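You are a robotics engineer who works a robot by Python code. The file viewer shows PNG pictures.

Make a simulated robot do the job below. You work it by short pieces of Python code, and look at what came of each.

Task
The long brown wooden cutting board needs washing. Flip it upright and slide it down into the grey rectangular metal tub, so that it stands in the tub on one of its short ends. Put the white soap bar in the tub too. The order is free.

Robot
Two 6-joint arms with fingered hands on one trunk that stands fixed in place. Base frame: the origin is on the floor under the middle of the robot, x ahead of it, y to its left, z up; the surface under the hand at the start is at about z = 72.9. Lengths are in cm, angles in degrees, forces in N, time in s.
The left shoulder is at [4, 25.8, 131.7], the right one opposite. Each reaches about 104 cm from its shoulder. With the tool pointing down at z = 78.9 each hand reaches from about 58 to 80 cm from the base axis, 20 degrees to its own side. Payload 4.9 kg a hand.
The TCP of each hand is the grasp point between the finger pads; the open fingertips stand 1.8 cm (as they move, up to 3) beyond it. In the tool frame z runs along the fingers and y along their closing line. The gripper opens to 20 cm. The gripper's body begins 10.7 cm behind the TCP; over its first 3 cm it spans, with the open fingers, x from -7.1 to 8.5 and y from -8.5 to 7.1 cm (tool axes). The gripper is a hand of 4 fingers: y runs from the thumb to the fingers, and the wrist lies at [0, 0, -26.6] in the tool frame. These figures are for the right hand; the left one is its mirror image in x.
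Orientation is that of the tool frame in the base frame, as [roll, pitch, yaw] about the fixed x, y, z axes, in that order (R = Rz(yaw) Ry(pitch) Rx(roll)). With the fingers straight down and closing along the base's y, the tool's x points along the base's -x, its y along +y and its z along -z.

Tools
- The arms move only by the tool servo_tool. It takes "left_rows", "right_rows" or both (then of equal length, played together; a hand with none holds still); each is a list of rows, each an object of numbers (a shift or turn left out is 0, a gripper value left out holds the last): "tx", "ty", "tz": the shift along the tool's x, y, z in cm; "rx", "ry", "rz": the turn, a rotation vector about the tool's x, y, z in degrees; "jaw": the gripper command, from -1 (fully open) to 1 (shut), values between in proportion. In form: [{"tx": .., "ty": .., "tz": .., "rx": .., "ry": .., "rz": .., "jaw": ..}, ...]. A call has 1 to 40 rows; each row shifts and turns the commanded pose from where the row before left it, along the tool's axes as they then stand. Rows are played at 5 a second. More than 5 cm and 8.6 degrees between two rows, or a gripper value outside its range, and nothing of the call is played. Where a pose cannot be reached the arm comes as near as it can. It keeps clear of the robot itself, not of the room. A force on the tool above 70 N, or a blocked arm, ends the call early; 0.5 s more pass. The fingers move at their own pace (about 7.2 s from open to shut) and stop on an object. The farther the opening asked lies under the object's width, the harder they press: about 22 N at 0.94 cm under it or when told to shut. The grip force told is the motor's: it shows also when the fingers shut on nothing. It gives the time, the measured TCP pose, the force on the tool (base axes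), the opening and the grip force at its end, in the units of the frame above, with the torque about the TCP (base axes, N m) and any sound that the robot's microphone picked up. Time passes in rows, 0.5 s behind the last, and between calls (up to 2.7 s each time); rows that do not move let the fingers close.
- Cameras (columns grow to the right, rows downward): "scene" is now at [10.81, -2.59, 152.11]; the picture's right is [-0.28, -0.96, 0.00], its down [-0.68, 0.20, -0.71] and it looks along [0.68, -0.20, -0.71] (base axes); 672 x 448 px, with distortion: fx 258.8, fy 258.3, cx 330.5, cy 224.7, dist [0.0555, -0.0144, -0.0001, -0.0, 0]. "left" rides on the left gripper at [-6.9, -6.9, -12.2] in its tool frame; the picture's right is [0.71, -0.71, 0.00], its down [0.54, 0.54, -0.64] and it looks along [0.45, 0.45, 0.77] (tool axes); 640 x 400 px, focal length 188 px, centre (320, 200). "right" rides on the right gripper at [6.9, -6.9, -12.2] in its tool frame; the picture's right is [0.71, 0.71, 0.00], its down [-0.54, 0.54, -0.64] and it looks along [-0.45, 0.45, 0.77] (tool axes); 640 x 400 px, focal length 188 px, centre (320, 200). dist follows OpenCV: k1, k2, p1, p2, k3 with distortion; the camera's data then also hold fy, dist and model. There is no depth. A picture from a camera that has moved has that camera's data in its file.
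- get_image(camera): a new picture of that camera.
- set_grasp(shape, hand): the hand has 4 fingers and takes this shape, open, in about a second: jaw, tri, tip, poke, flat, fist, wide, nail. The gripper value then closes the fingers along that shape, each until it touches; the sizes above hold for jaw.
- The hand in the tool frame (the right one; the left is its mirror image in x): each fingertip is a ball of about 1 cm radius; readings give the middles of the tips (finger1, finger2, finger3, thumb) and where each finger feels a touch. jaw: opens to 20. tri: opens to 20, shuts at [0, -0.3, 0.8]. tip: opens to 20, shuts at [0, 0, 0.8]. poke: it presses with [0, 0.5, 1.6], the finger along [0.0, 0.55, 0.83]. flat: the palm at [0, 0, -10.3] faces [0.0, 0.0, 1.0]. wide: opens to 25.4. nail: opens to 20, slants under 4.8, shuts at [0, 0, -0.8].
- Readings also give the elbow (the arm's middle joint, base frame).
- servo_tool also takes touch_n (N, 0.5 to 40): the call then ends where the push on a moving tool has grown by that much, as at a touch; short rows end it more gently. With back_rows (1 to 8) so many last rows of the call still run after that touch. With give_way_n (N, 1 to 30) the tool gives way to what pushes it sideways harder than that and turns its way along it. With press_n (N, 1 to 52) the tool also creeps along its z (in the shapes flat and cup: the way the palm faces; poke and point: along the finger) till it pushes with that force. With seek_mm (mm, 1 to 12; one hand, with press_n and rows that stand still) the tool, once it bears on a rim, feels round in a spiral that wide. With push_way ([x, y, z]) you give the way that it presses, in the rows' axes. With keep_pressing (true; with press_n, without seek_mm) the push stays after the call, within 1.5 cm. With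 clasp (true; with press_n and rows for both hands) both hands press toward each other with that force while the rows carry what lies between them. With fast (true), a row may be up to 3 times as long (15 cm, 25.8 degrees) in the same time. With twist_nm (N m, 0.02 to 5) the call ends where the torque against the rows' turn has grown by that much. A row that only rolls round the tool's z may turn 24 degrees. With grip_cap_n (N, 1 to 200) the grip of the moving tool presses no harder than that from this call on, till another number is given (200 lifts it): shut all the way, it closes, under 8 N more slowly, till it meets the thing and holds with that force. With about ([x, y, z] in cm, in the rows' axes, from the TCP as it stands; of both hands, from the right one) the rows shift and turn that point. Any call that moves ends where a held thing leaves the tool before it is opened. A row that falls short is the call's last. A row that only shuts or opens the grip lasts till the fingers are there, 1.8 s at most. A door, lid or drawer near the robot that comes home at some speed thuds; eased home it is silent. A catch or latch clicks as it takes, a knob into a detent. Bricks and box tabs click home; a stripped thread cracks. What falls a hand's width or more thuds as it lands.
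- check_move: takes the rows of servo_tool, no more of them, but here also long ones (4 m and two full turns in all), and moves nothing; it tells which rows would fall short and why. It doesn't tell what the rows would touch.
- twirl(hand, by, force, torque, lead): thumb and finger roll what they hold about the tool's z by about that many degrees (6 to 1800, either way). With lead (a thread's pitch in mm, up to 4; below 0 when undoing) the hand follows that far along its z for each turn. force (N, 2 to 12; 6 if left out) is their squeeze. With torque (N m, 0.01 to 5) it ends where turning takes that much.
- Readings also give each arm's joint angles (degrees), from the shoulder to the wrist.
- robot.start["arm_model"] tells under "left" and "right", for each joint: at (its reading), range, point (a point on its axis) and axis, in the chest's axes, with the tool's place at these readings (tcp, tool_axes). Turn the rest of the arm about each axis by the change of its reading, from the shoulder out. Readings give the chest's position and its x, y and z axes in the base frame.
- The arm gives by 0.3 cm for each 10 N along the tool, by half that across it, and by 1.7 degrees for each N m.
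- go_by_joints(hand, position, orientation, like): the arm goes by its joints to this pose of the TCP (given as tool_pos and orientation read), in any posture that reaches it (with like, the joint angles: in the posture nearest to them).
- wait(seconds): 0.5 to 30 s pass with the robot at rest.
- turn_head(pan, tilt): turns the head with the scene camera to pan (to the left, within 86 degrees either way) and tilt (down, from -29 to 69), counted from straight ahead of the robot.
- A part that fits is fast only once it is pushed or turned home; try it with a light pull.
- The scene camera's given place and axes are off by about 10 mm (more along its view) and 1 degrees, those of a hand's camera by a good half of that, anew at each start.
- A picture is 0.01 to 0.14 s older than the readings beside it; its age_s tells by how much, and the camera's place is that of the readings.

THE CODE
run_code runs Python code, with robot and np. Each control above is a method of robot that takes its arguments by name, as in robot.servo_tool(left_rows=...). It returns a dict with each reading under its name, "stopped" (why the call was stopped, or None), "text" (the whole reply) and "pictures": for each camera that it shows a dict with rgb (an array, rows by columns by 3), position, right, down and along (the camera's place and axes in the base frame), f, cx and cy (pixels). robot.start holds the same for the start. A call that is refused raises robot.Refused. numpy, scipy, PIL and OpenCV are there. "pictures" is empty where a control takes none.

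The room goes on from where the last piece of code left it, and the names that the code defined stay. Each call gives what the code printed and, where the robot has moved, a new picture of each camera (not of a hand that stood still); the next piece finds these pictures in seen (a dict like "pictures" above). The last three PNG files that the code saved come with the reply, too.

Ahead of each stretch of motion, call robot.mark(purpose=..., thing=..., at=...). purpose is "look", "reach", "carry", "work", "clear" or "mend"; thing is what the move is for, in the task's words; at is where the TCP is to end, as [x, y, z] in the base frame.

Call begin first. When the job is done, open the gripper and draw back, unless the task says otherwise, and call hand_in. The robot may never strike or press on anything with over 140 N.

Request:
begin()

```text
The code runs in /workdir/runs/start0.
time: 0.0
left_tool_pos: [73.61, 5.44, 107.09]
left_orientation: [179.9, 0.1, 157.2]
left_wrist_force: [-0.4, -0.8, 0.3]
left_torque: [0.01, -0.02, 0.01]
left_finger_gap: 19.98
left_grasp_force: 0.1
left_shape: jaw
left_fingertips: [[-11.01, 0.05, 0.86], [0.02, 11.03, 0.82], [10.99, 0.0, 0.79], [0.03, -11.03, 0.74]]
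left_joint angles: [64.2, -18.2, 0.0, 50.9, 58.6, -156.4, 147.2]
left_elbow: [37.3, 13.99, 119.35]
right_tool_pos: [48.7, -55.41, 111.95]
right_orientation: [-180.0, 0.0, 157.3]
right_wrist_force: [-0.5, -0.9, -0.3]
right_torque: [0.03, -0.01, 0.0]
right_finger_gap: 19.97
right_grasp_force: 0.0
right_shape: jaw
right_fingertips: [[10.84, 0.0, 0.77], [0.02, 10.98, 0.77], [-10.95, -0.06, 0.79], [-0.04, -10.99, 0.81]]
right_joint angles: [-9.4, 115.6, 0.0, 101.2, -93.4, 90.6, 96.3]
right_elbow: [10.08, -59.57, 146.9]
chest position: [-0.11, 0.03, 131.66]
chest axes: [[1.0, 0.0, 0.0], [0.0, 1.0, 0.0], [0.0, 0.0, 1.0]]
head pan, tilt: [-16.4, 45.2]
at 0 s; pictures: scene, right, left
```

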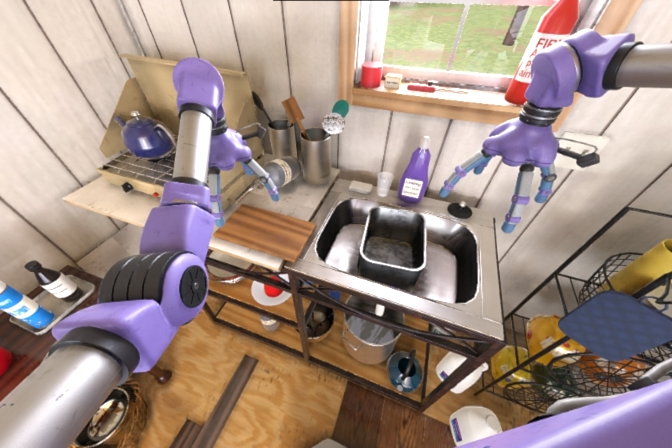

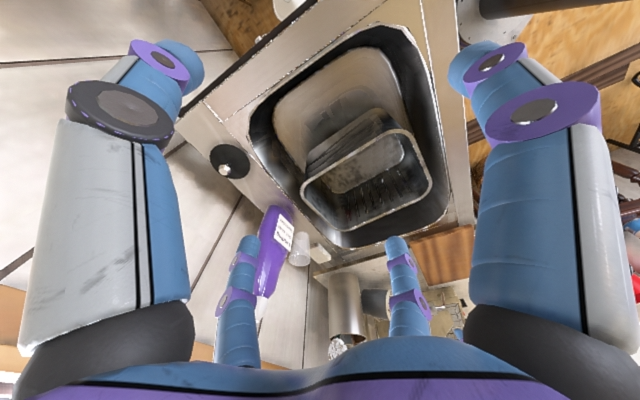

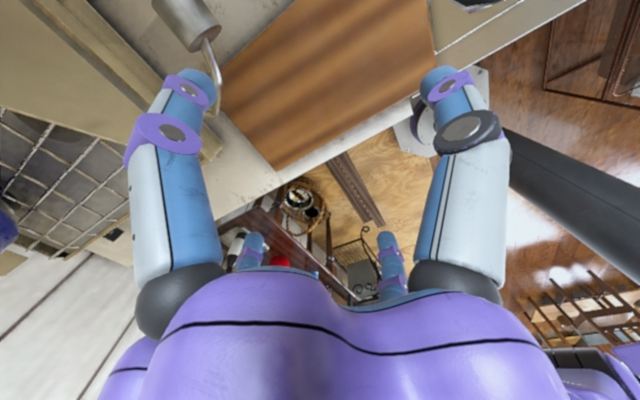

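```python
from PIL import Image
import cv2, json
S=robot.start
print(S.keys())
for k,p in S['pictures'].items():
    print(k,{a:(b if a!='rgb' else b.shape) for a,b in p.items()})
print(json.dumps(S['arm_model'],default=str))
P0=S['pictures']
def crop(p,x0,y0,x1,y1,s,name,grid=10):
    im=p['rgb'][y0:y1,x0:x1]
    im=cv2.resize(im,None,fx=s,fy=s,interpolation=cv2.INTER_CUBIC).copy()
    if grid:
        for x in range((x0//grid+1)*grid,x1,grid):
            X=int((x-x0+0.5)*s)
            cv2.line(im,(X,0),(X,6),(255,255,0),1)
            if x%(2*grid)==0: cv2.putText(im,str(x),(X-12,18),cv2.FONT_HERSHEY_SIMPLEX,0.4,(255,0,0),1)
        for y in range((y0//grid+1)*grid,y1,grid):
            Y=int((y-y0+0.5)*s)
            cv2.line(im,(0,Y),(6,Y),(255,255,0),1)
            if y%(2*grid)==0: cv2.putText(im,str(y),(8,Y+4),cv2.FONT_HERSHEY_SIMPLEX,0.4,(255,0,0),1)
    Image.fromarray(im).save(name)
crop(P0['scene'],190,150,350,300,6,'a.png')
crop(P0['scene'],310,160,510,330,5,'b.png')
crop(P0['left'],140,0,520,260,3,'c.png')
```

```text
dict_keys(['stopped', 'text', 'time', 'left_tool_pos', 'left_orientation', 'left_wrist_force', 'left_torque', 'left_finger_gap', 'left_grasp_force', 'left_shape', 'left_fingertips', 'left_joint angles', 'left_elbow', 'right_tool_pos', 'right_orientation', 'right_wrist_force', 'right_torque', 'right_finger_gap', 'right_grasp_force', 'right_shape', 'right_fingertips', 'right_joint angles', 'right_elbow', 'chest position', 'chest axes', 'head pan, tilt', 'pictures', 'arm_model'])
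scene {'position': array([ 10.81,  -2.59, 152.11]), 'right': array([-0.2828, -0.9592,  0.    ]), 'down': array([-0.6802,  0.2005, -0.7051]), 'along': array([ 0.6763, -0.1994, -0.7091]), 'f': 258.8, 'cx': 330.5, 'cy': 224.7, 'fy': 258.3, 'dist': array([ 0.0555, -0.0144, -0.0001, -0.    ,  0.    ]), 'model': 'radial', 'age_s': 0.039, 'rgb': (448, 672, 3)}
right {'position': array([ 39.66, -59.07, 124.21]), 'right': array([-3.804e-01,  9.249e-01, -7.000e-04]), 'down': array([0.7078, 0.2916, 0.6433]), 'along': array([ 0.5952,  0.2443, -0.7655]), 'f': 187.7, 'cx': 320.0, 'cy': 200.0, 'age_s': 0.035, 'rgb': (400, 640, 3)}
left {'position': array([ 77.16,  -3.36, 119.2 ]), 'right': array([-9.246e-01, -3.811e-01, -3.000e-04]), 'down': array([-0.2921,  0.7081,  0.6429]), 'along': array([-0.2448,  0.5944, -0.766 ]), 'f': 187.7, 'cx': 320.0, 'cy': 200.0, 'age_s': 0.032, 'rgb': (400, 640, 3)}
{"left": {"at": [64.15, -18.17, 0.0, 50.94, 58.56, -156.37, 147.18], "range": [[-66.0, 170.0], [-23.0, 147.0], [0.0, 0.0], [2.0, 144.0], [-164.0, 164.0], [-164.0, 164.0], [-172.0, 172.0]], "point": [[4.0, 18.16, 0.0], [4.0, 25.81, 0.0], [13.57, 22.32, -4.64], [37.34, 14.18, -12.51], [49.78, 10.88, -9.85], [73.52, 5.57, 2.0], [73.52, 5.57, -3.5]], "axis": [[0.0, -1.0, 0.0], [0.436, 0.0, 0.9], [0.0, 0.0, 0.0], [-0.2806, -0.9502, 0.1359], [-0.8773, 0.1965, -0.4378], [-0.8532, -0.1521, 0.499], [-0.0013, -0.0005, 1.0]], "slides": [false, false, false, false, false, false, false], "tcp": [73.55, 5.58, -24.57], "tool_axes": [[-0.9224, 0.3863, -0.001], [0.3863, 0.9224, 0.0009], [0.0013, 0.0005, -1.0]]}, "right": {"at": [-9.39, 115.57, 0.0, 101.23, -93.35, 90.56, 96.33], "range": [[-66.0, 170.0], [-23.0, 147.0], [0.0, 0.0], [2.0, 144.0], [-164.0, 164.0], [-164.0, 164.0], [-172.0, 172.0]], "point": [[4.0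, -18.17, 0.0], [4.0, -25.81, 0.0], [4.79, -35.91, 4.77], [9.86, -59.47, 15.35], [22.86, -60.14, 13.53], [48.67, -55.39, 6.95], [48.67, -55.38, 1.45]], "axis": [[0.0, -1.0, 0.0], [-0.9866, 0.0, 0.1631], [0.0, 0.0, 0.0], [0.1471, 0.4316, 0.89], [0.954, 0.1756, -0.2429], [0.244, 0.8309, -0.5002], [0.0, 0.0, -1.0]], "slides": [false, false, false, false, false, false, false], "tcp": [48.67, -55.38, -19.62], "tool_axes": [[-0.9226, 0.3858, 0.0001], [0.3858, 0.9226, 0.0], [0.0, 0.0, -1.0]]}}
at 0 s; pictures: a.png, b.png, c.png
```

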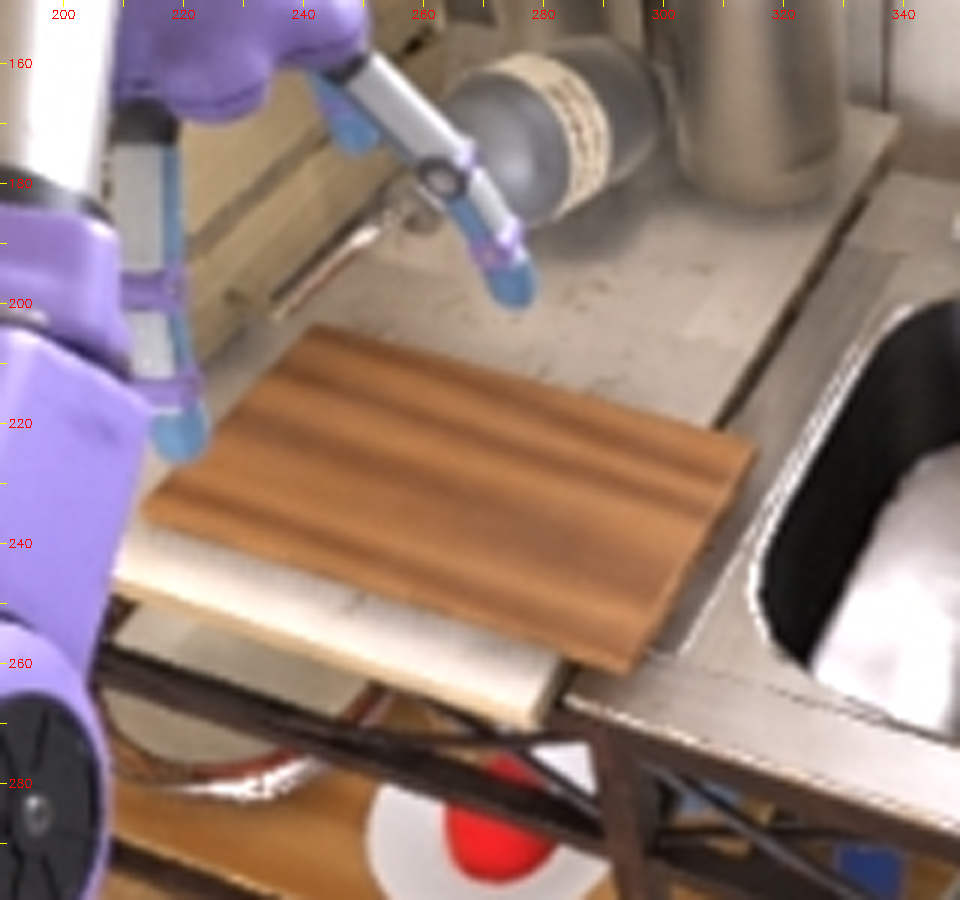

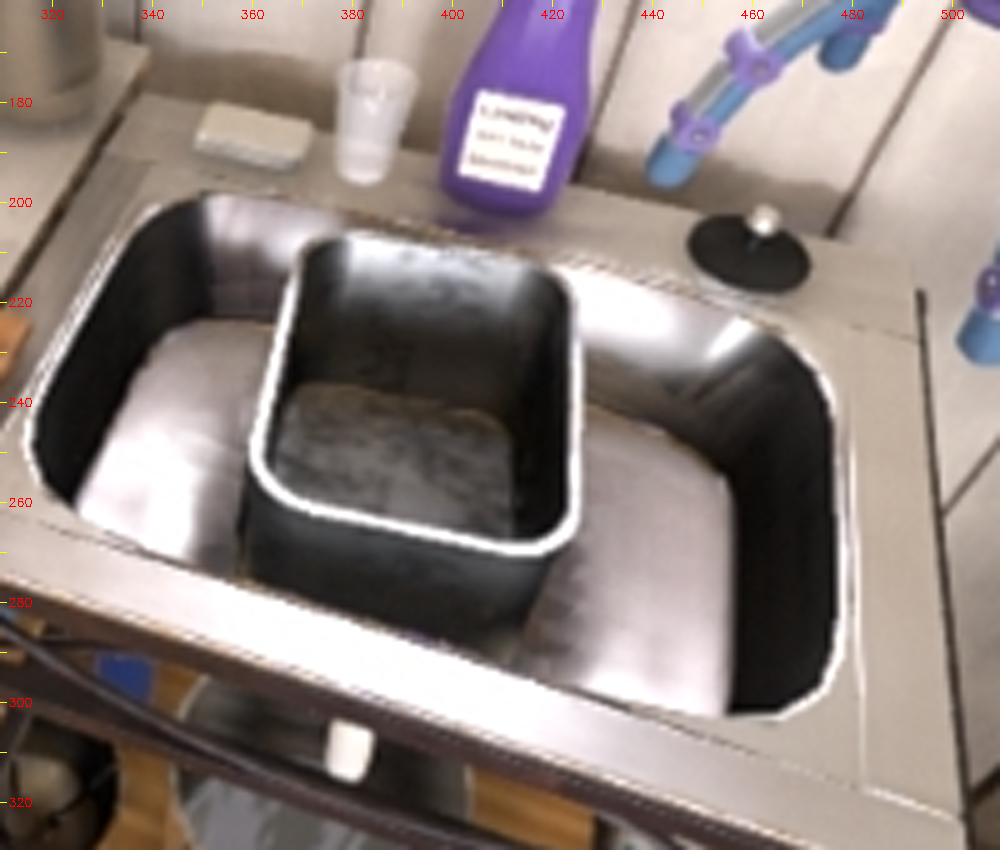

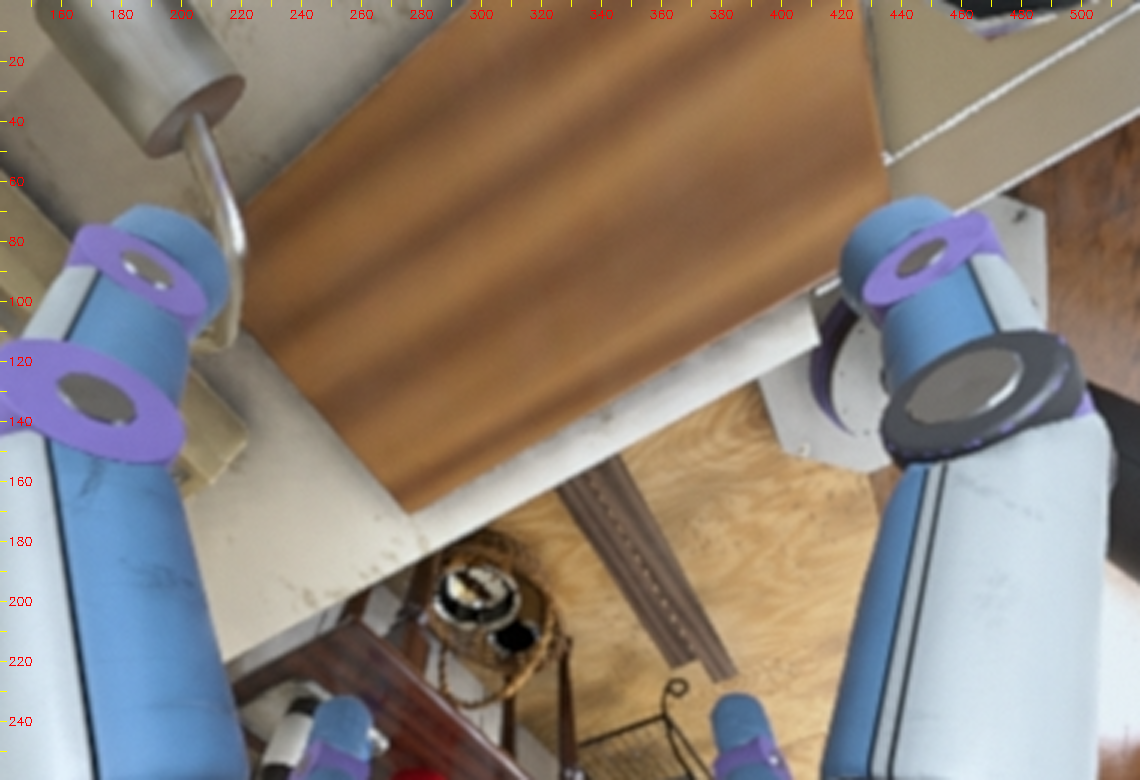

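```python
def ray(p,u,v):
    fx=p['f']; fy=p.get('fy',fx)
    if 'dist' in p:
        K=np.array([[fx,0,p['cx']],[0,fy,p['cy']],[0,0,1]])
        x,y=cv2.undistortPoints(np.array([[[u,v]]],float),K,np.array(p['dist']))[0,0]
    else:
        x=(u-p['cx'])/fx;y=(v-p['cy'])/fy
    d=x*np.array(p['right'])+y*np.array(p['down'])+np.array(p['along'])
    return np.array(p['position']),d/np.linalg.norm(d)
def onz(p,u,v,z):
    o,d=ray(p,u,v); return o+d*(z-o[2])/d[2]
def proj(p,X):
    X=np.atleast_2d(X)-p['position']
    c=np.stack([X@p['right'],X@p['down'],X@p['along']],1)
    x=c[:,0]/c[:,2];y=c[:,1]/c[:,2]
    if 'dist' in p:
        k=p['dist'];r=x*x+y*y;s=1+k[0]*r+k[1]*r*r
        x=x*s;y=y*s
    return np.stack([p['f']*x+p['cx'],p.get('fy',p['f'])*y+p['cy']],1)
def tri(*obs):
    A=np.zeros((3,3));b=np.zeros(3);R=[]
    for p,u,v in obs:
        o,d=ray(p,u,v);M=np.eye(3)-np.outer(d,d);A+=M;b+=M@o;R.append((o,M))
    X=np.linalg.solve(A,b)
    return X.round(2),[round(float(np.linalg.norm(M@(X-o))),2) for o,M in R]
np.set_printoptions(precision=2,suppress=True)
sc,le,ri=P0['scene'],P0['left'],P0['right']
print('board near left',tri((sc,213,234),(le,276,170.5)))
print('table front right corner',tri((sc,278.5,267.5),(le,412.5,113.5)))
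for z in (72.9,74,75,76):
    print(z,[onz(sc,u,v,z) for u,v in [(213,234),(241.5,203.5),(315.5,223.5),(294.5,260)]])
    print('  L',[onz(le,u,v,z) for u,v in [(276,170.5),(221,109),(221,68),(291,0),(426,0),(435,62),(417,89)]])
crop(ri,170,0,490,290,4,'a.png')
crop(sc,260,200,340,290,12,'b.png')
crop(ri,380,190,500,290,9,'c.png')
```

```text
board near left (array([77.94, 17.58, 88.43]), [0.54, 0.54])
table front right corner (array([59.9 , -0.73, 86.79]), [0.18, 0.18])
72.9 [array([94.86, 23.16, 72.9 ]), array([111.5 ,  11.02,  72.9 ]), array([ 88.9 , -18.83,  72.9 ]), array([72.07, -6.42, 72.9 ])]
  L [array([78.11, 27.21, 72.9 ]), array([93.68, 16.07, 72.9 ]), array([94.2 ,  7.95, 72.9 ]), array([83.84, -6.59, 72.9 ]), array([ 62.62, -15.33,  72.9 ]), array([54.87, -9.33, 72.9 ]), array([54.95, -4.22, 72.9 ])]
74 [array([93.69, 22.8 , 74.  ]), array([110.11,  10.83,  74.  ]), array([ 87.82, -18.61,  74.  ]), array([71.22, -6.36, 74.  ])]
  L [array([78.09, 26.48, 74.  ]), array([93.29, 15.6 , 74.  ]), array([93.8 ,  7.68, 74.  ]), array([83.68, -6.51, 74.  ]), array([ 62.97, -15.05,  74.  ]), array([55.4 , -9.19, 74.  ]), array([55.48, -4.2 , 74.  ])]
75 [array([92.63, 22.47, 75.  ]), array([108.84,  10.66,  75.  ]), array([ 86.83, -18.4 ,  75.  ]), array([70.45, -6.31, 75.  ])]
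  L [array([78.07, 25.82, 75.  ]), array([92.93, 15.19, 75.  ]), array([93.43,  7.43, 75.  ]), array([83.54, -6.44, 75.  ]), array([ 63.28, -14.79,  75.  ]), array([55.88, -9.06, 75.  ]), array([55.96, -4.18, 75.  ])]
76 [array([91.57, 22.15, 76.  ]), array([107.56,  10.48,  76.  ]), array([ 85.84, -18.2 ,  76.  ]), array([69.67, -6.27, 76.  ])]
  L [array([78.05, 25.16, 76.  ]), array([92.57, 14.77, 76.  ]), array([93.06,  7.19, 76.  ]), array([83.39, -6.37, 76.  ]), array([ 63.59, -14.53,  76.  ]), array([56.36, -8.93, 76.  ]), array([56.44, -4.16, 76.  ])]
at 0 s; pictures: a.png, b.png, c.png
```

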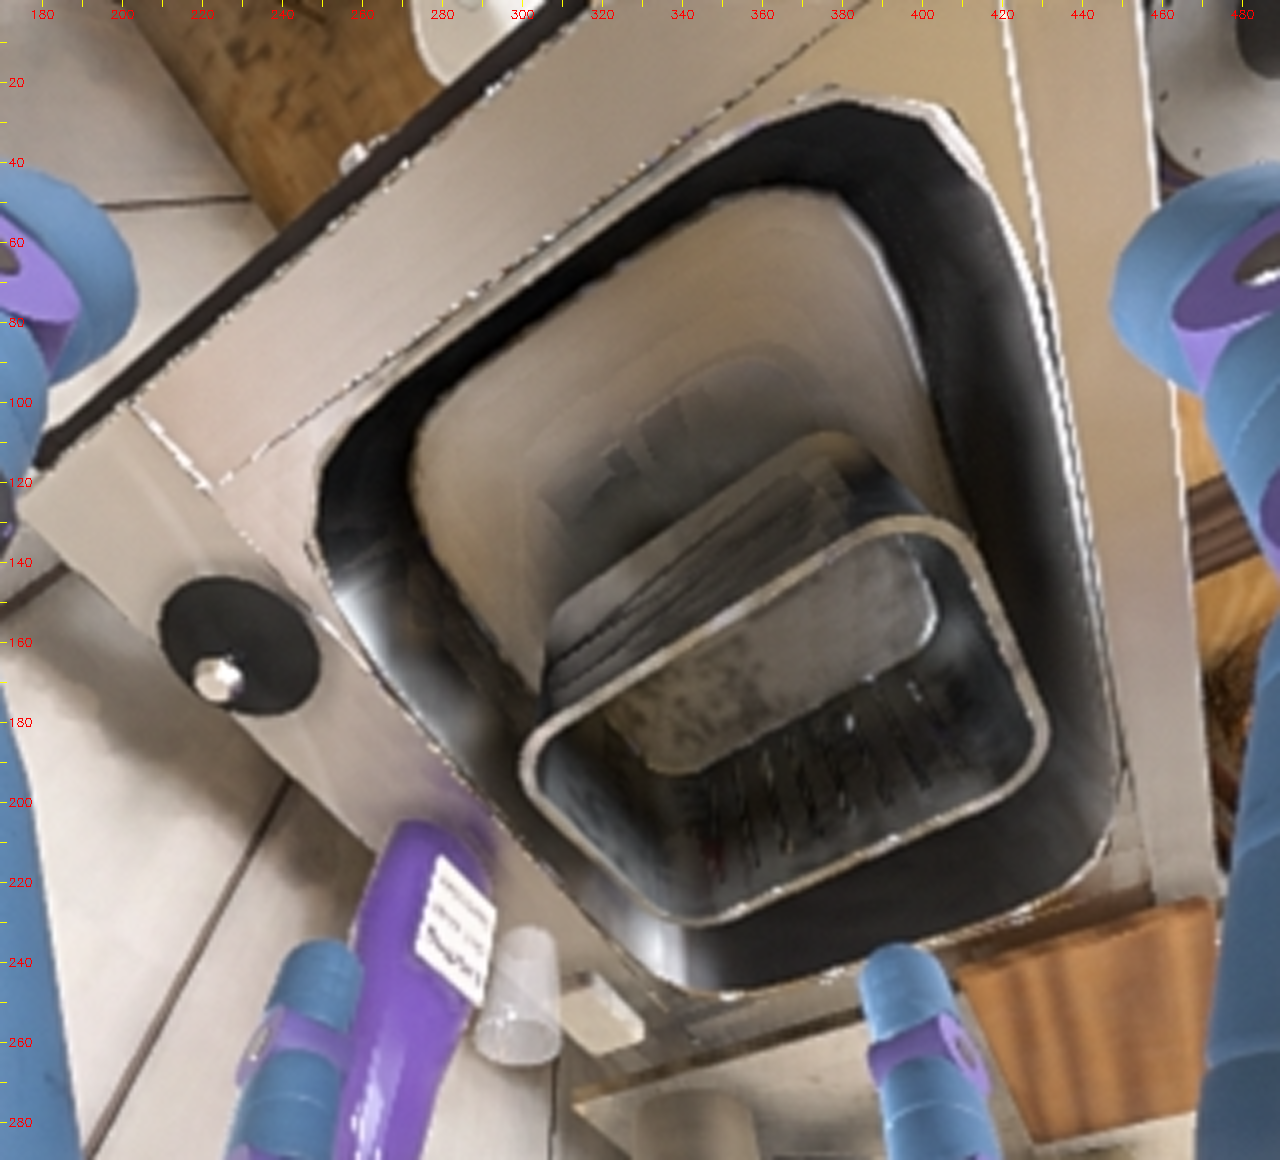

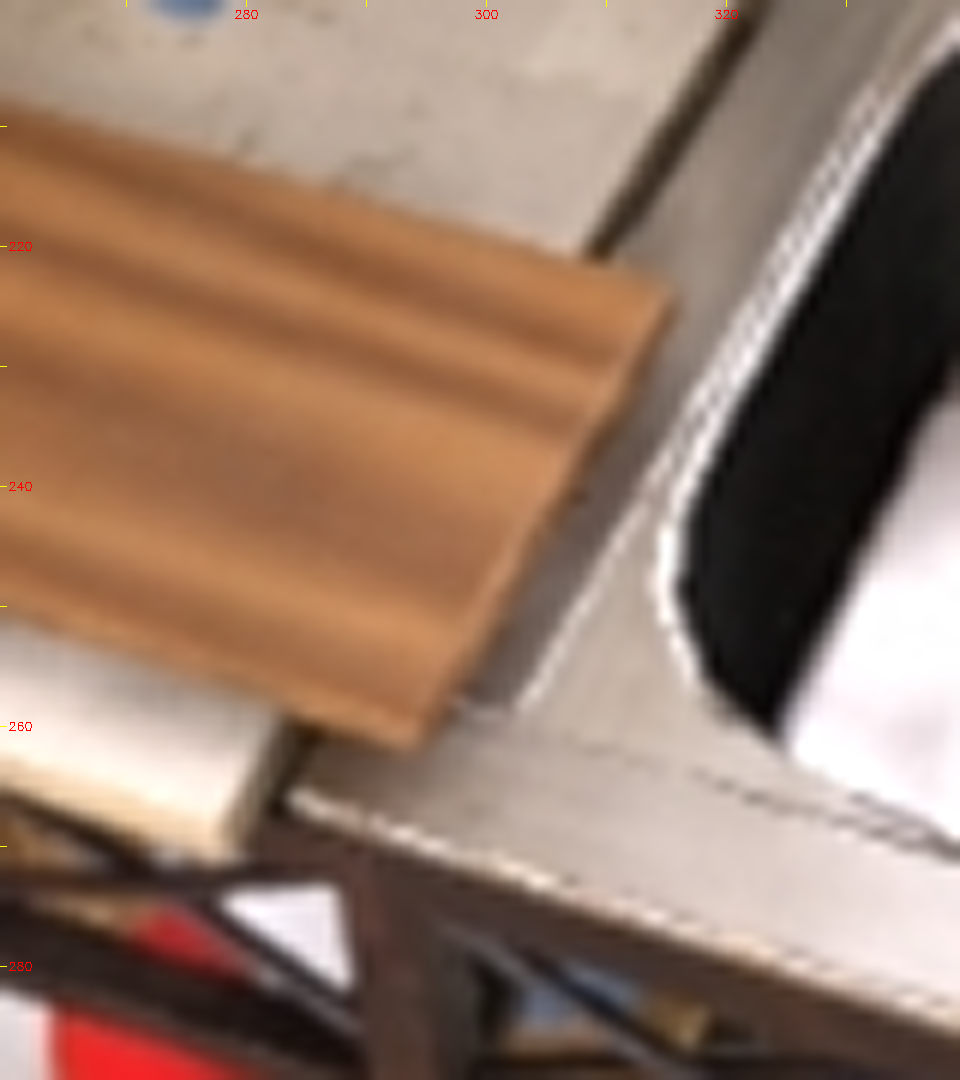

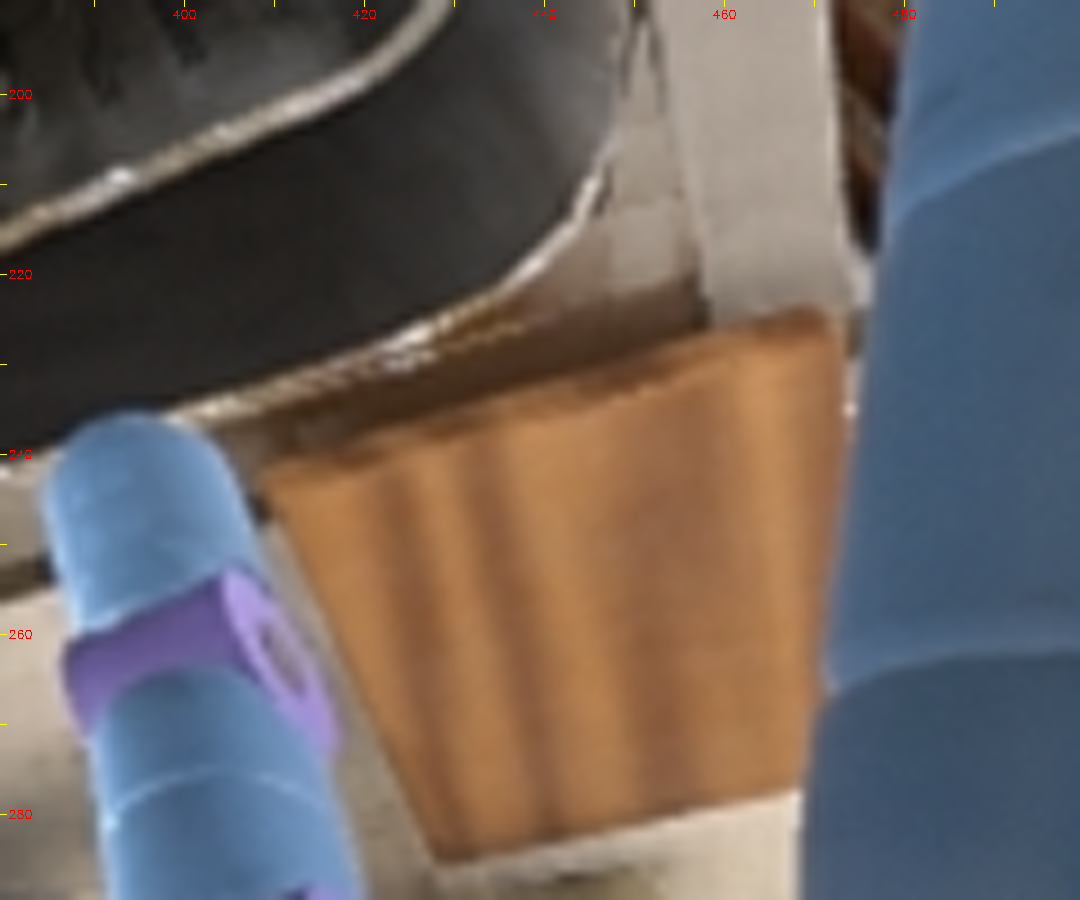

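```python
print('far right',tri((sc,315.8,223.5),(ri,408.5,243.5)))
print('near right',tri((sc,294.3,260.5),(ri,472.5,227)))
print('far left',tri((sc,241.5,203.5),(ri,428,285.5)))
print('plug knob',tri((sc,462.3,203.3),(ri,223.5,169)))
print('plug centre',tri((sc,459,210),(ri,229,160.5)))
print('soap centre',tri((sc,360.3,185.7),(ri,319.5,254.5)))
print('cup top',tri((sc,384.8,176),(ri,298.7,257.7)))
print('sink back right corner',tri((sc,492.5,210.5),(ri,172,126)))
print('table back right',tri((sc,339,168.5),(ri,313,277)))
print('seam',tri((sc,302.5,259),(le,435,52)))
for z in (87,88,89):
    print(z,[onz(sc,u,v,z) for u,v in [(213,234),(241.5,203.5),(315.5,223.5),(294.5,260)]])
    print('  L',[onz(le,u,v,z) for u,v in [(276,170.5),(221,109),(221,68),(291,0),(426,0),(435,62),(417,89)]])
    print('  R',[onz(ri,u,v,z) for u,v in [(428,285.5),(408.5,243.5),(472.5,227)]])
crop(sc,335,160,405,210,14,'a.png',5)
crop(ri,280,220,350,280,14,'b.png',5)
crop(sc,60,30,400,260,3.5,'c.png',10)
```

```text
far right (array([ 73.33, -15.72,  88.53]), [0.09, 0.09])
near right (array([59.51, -5.52, 89.3 ]), [0.23, 0.23])
far left (array([91.26,  8.25, 89.06]), [0.19, 0.19])
plug knob (array([ 67.84, -70.55,  88.47]), [0.44, 0.44])
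plug centre (array([ 67.76, -70.6 ,  85.05]), [0.57, 0.57])
soap centre (array([ 89.92, -38.64,  88.06]), [0.11, 0.11])
cup top (array([ 85.92, -46.74,  93.73]), [0.17, 0.17])
sink back right corner (array([ 63.65, -81.8 ,  85.56]), [0.55, 0.55])
table back right (array([106.17, -34.7 ,  87.08]), [0.05, 0.05])
seam (array([61.87, -8.44, 85.68]), [0.12, 0.12])
87 [array([79.9 , 18.57, 87.  ]), array([93.58,  8.6 , 87.  ]), array([ 75.  , -15.94,  87.  ]), array([61.17, -5.74, 87.  ])]
  L [array([77.82, 17.9 , 87.  ]), array([88.65, 10.15, 87.  ]), array([89.01,  4.5 , 87.  ]), array([81.8 , -5.61, 87.  ]), array([ 67.05, -11.69,  87.  ]), array([61.66, -7.51, 87.  ]), array([61.71, -3.96, 87.  ])]
  R [array([94.64, 12.48, 87.  ]), array([ 74.65, -13.94,  87.  ]), array([61.09, -1.74, 87.  ])]
88 [array([78.84, 18.25, 88.  ]), array([92.31,  8.42, 88.  ]), array([ 74.01, -15.74,  88.  ]), array([60.39, -5.69, 88.  ])]
  L [array([77.8 , 17.24, 88.  ]), array([88.29,  9.73, 88.  ]), array([88.64,  4.26, 88.  ]), array([81.66, -5.54, 88.  ]), array([ 67.36, -11.43,  88.  ]), array([62.14, -7.38, 88.  ]), array([62.19, -3.94, 88.  ])]
  R [array([93.17, 10.56, 88.  ]), array([ 73.71, -15.16,  88.  ]), array([60.52, -3.28, 88.  ])]
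89 [array([77.78, 17.92, 89.  ]), array([91.04,  8.25, 89.  ]), array([ 73.03, -15.53,  89.  ]), array([59.62, -5.64, 89.  ])]
  L [array([77.78, 16.58, 89.  ]), array([87.94,  9.31, 89.  ]), array([88.28,  4.02, 89.  ]), array([81.52, -5.47, 89.  ]), array([ 67.68, -11.17,  89.  ]), array([62.62, -7.25, 89.  ]), array([62.67, -3.92, 89.  ])]
  R [array([91.69,  8.64, 89.  ]), array([ 72.77, -16.37,  89.  ]), array([59.94, -4.82, 89.  ])]
at 0 s; pictures: a.png, b.png, c.png
```

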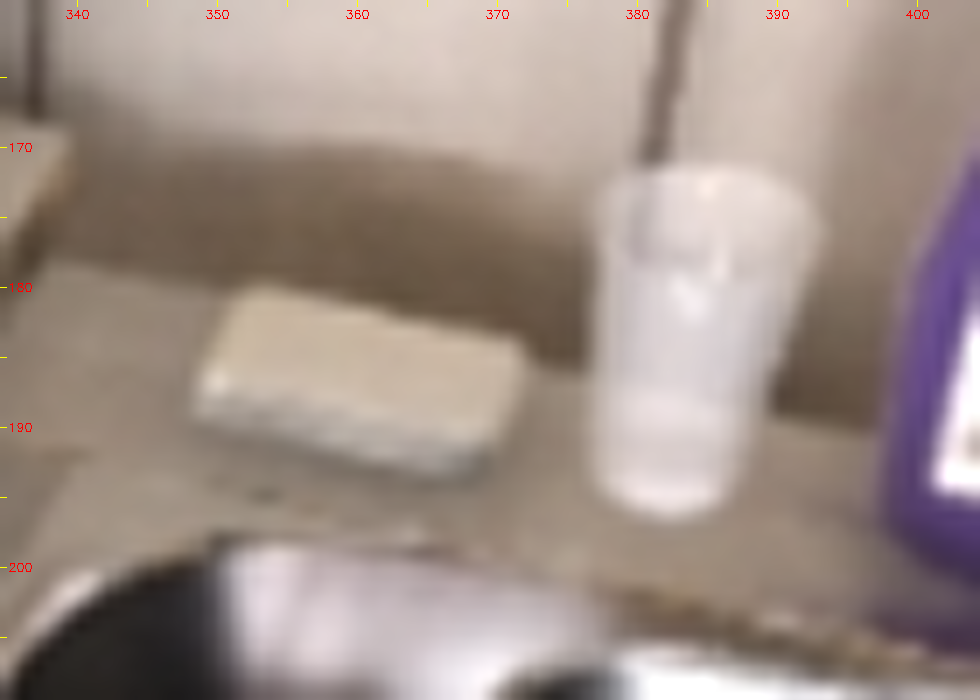

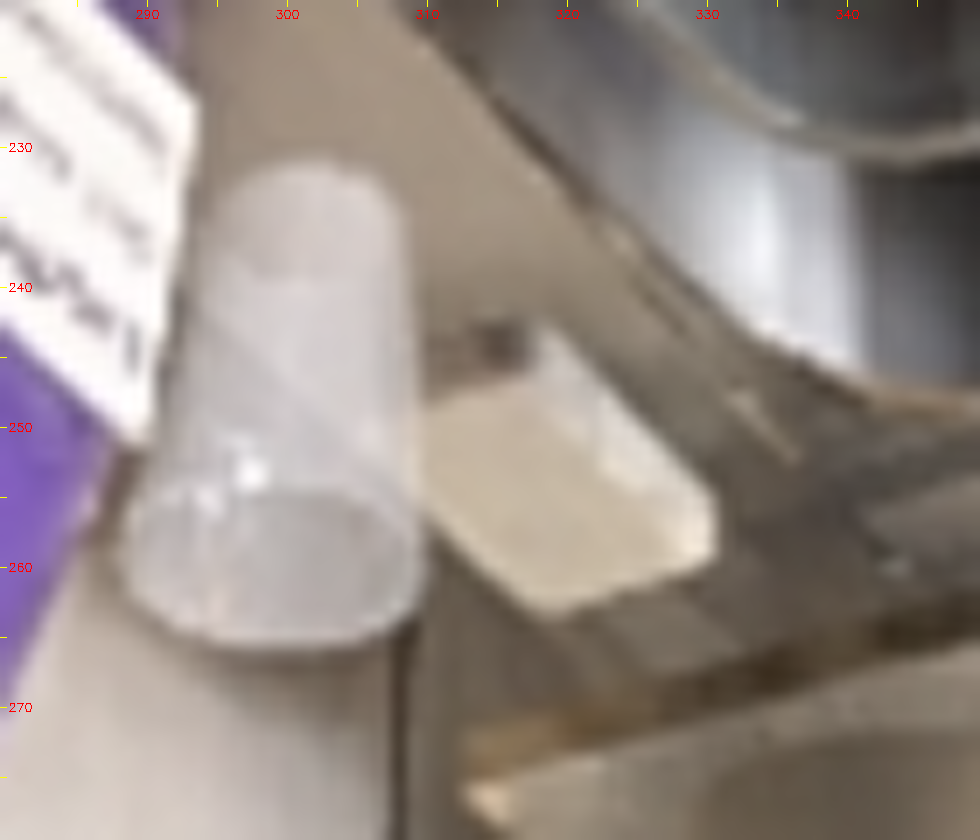

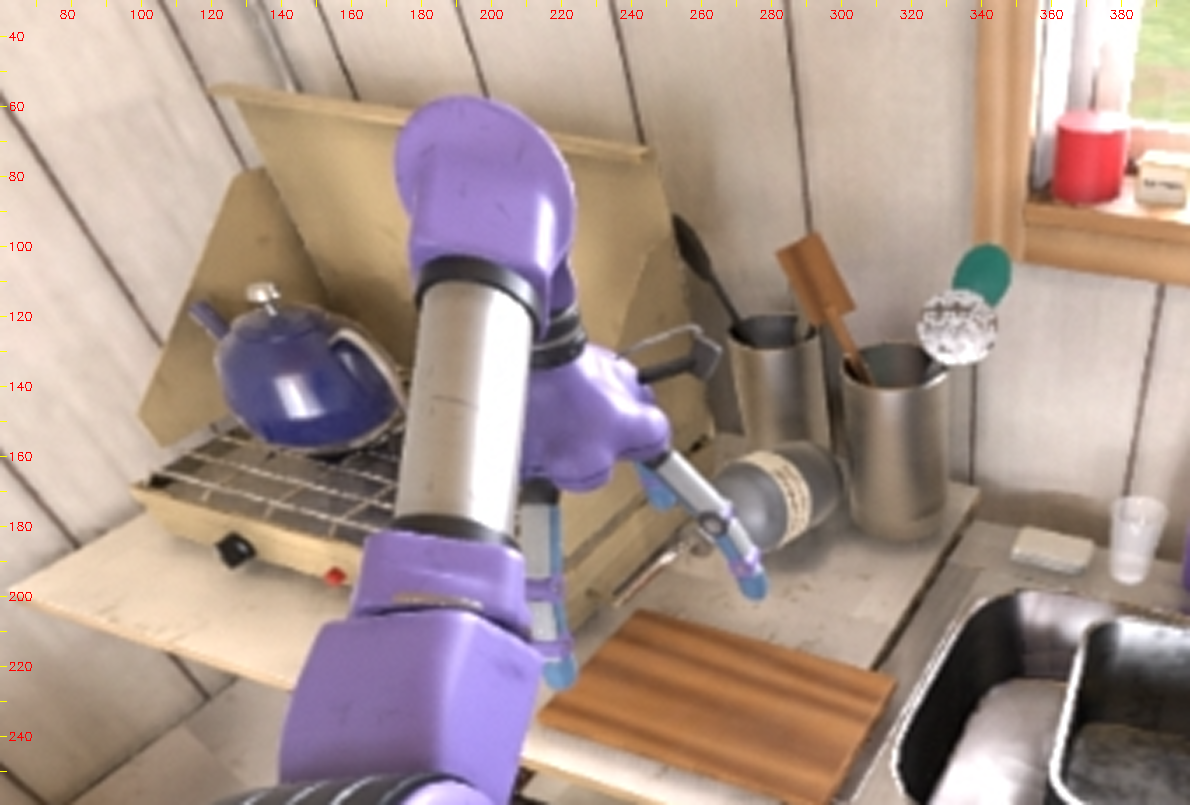

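```python
from scipy.spatial.transform import Rotation as Rot
def RofE(e): return Rot.from_euler('xyz',e,degrees=True).as_matrix()
def pose(r,h): return np.array(r[h+'_tool_pos'],float),RofE(r[h+'_orientation'])
def tipsW(r,h):
    p,R=pose(r,h); return p+np.array(r[h+'_fingertips'])@R.T
def avgimg(cam,n=6):
    ps=[robot.get_image(camera=cam)['pictures'][cam] for i in range(n)]
    p=dict(ps[0]); p['rgb']=np.mean([q['rgb'].astype(float) for q in ps],0).round().astype(np.uint8); return p
sc=avgimg('scene');le=avgimg('left');ri=avgimg('right')
def over(p,box,s,name,pts=(),lines=(),balls=(),grid=10):
    x0,y0,x1,y1=box
    crop(p,x0,y0,x1,y1,s,name,grid)
    im=np.array(Image.open(name))
    f=lambda q:(int(round((q[0]-x0+0.5)*s)),int(round((q[1]-y0+0.5)*s)))
    for X in pts:
        cv2.circle(im,f(proj(p,X)[0]),3,(255,0,0),-1)
    for L in lines:
        q=proj(p,np.array(L))
        for a,b in zip(q[:-1],q[1:]): cv2.line(im,f(a),f(b),(0,255,0),1,cv2.LINE_AA)
    for X,r in balls:
        d=X-p['position'];D=np.linalg.norm(d);d/=D
        a=np.cross(d,[0.3,0.5,0.8]);a/=np.linalg.norm(a);b=np.cross(d,a)
        t=np.linspace(0,2*np.pi,40)
        C=X-d*r*r/D+r*np.sqrt(1-r*r/D/D)*(np.outer(np.cos(t),a)+np.outer(np.sin(t),b))
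        q=proj(p,C)
        for a_,b_ in zip(q[:-1],q[1:]): cv2.line(im,f(a_),f(b_),(255,0,0),1,cv2.LINE_AA)
    Image.fromarray(im).save(name)
TL=tipsW(S,'left');TR=tipsW(S,'right')
print(proj(sc,TL),proj(sc,TR))
over(sc,(200,140,300,240),9,'a.png',balls=[(t,1) for t in TL])
over(sc,(430,140,570,240),8,'b.png',balls=[(t,1) for t in TR])
over(le,(120,40,520,300),3,'c.png',balls=[(t,1) for t in TL])
print(robot.get_image(camera='scene')['text'])
```

```text
[[252.45 171.67]
 [201.77 190.65]
 [224.42 220.54]
 [278.54 196.32]] [[508.59 225.33]
 [445.57 191.71]
 [479.53 169.82]
 [541.01 197.23]]
taken
at 0 s; pictures: a.png, b.png, c.png
```

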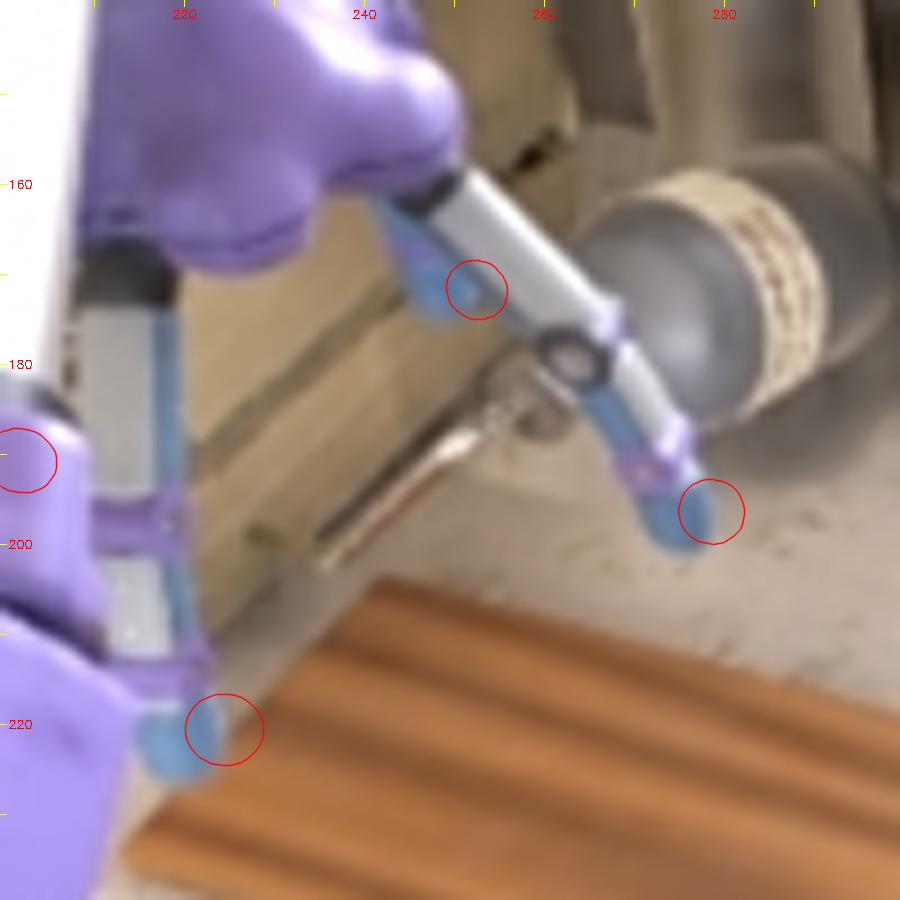

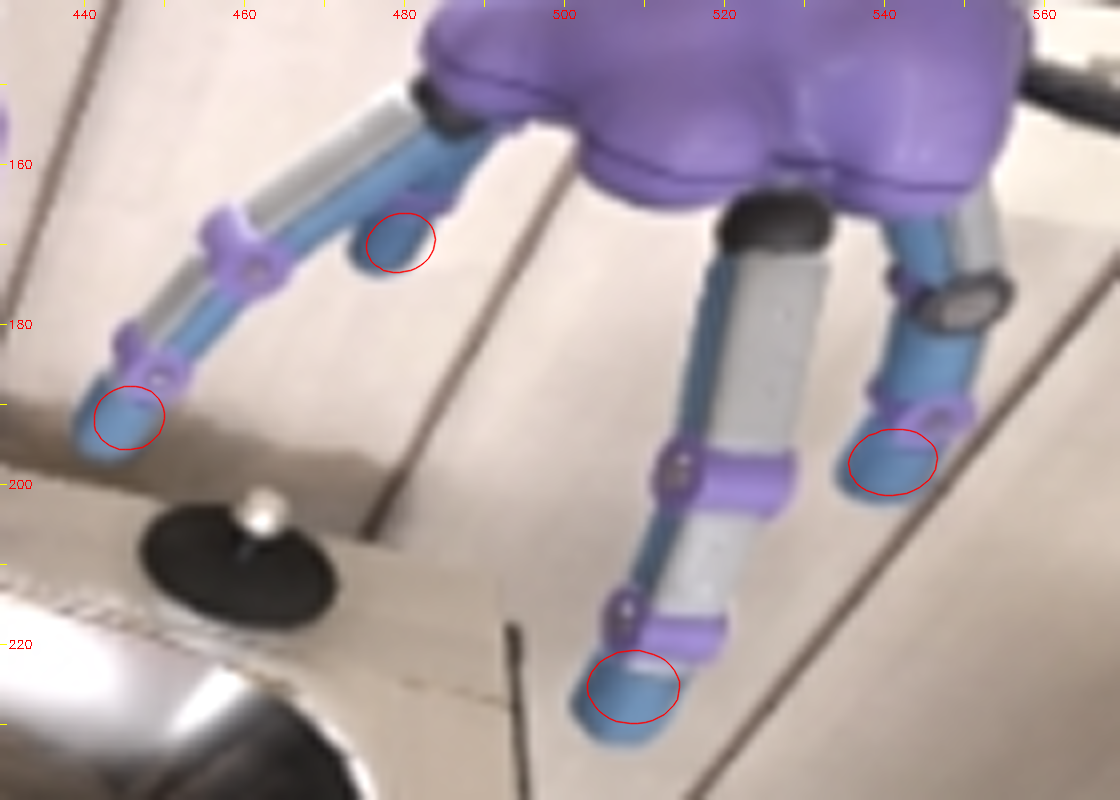

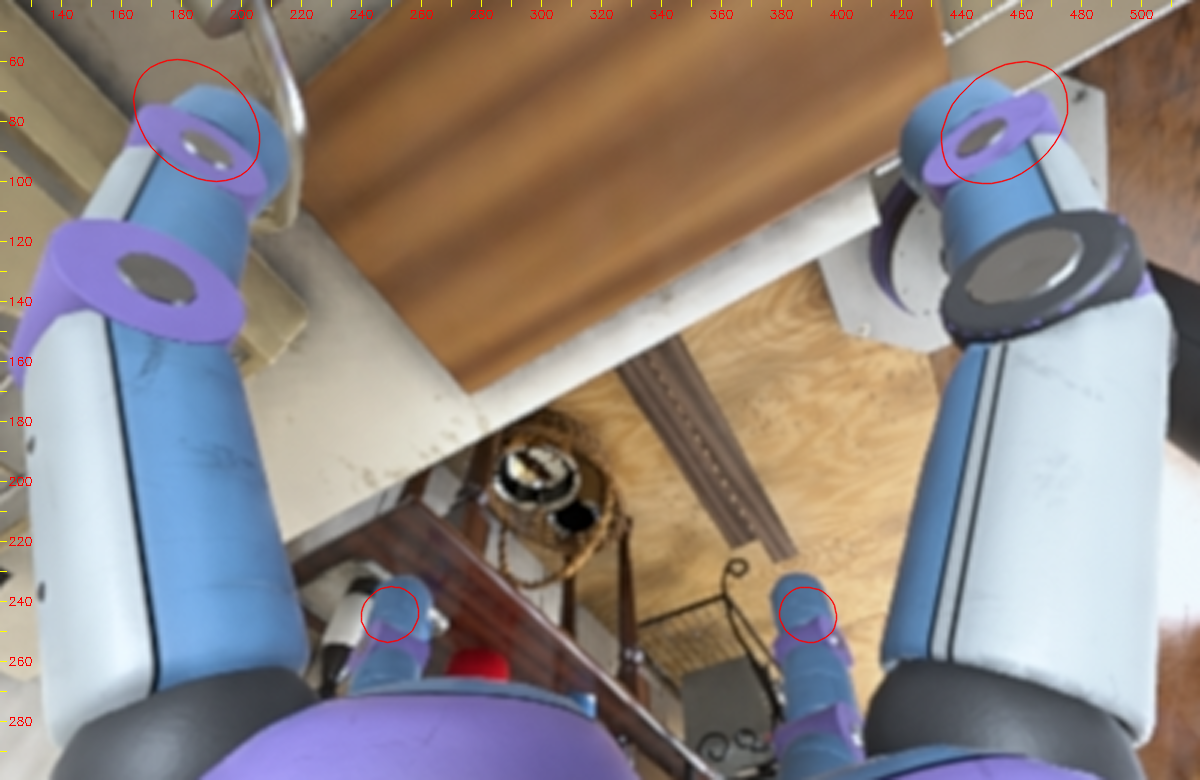

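```python
over(ri,(120,20,540,300),3,'a.png',balls=[(t,1) for t in TR])
crop(sc,345,195,440,300,10,'b.png',5)
crop(ri,290,100,445,240,7,'c.png',5)
```

```text
at 0 s; pictures: a.png, b.png, c.png
```

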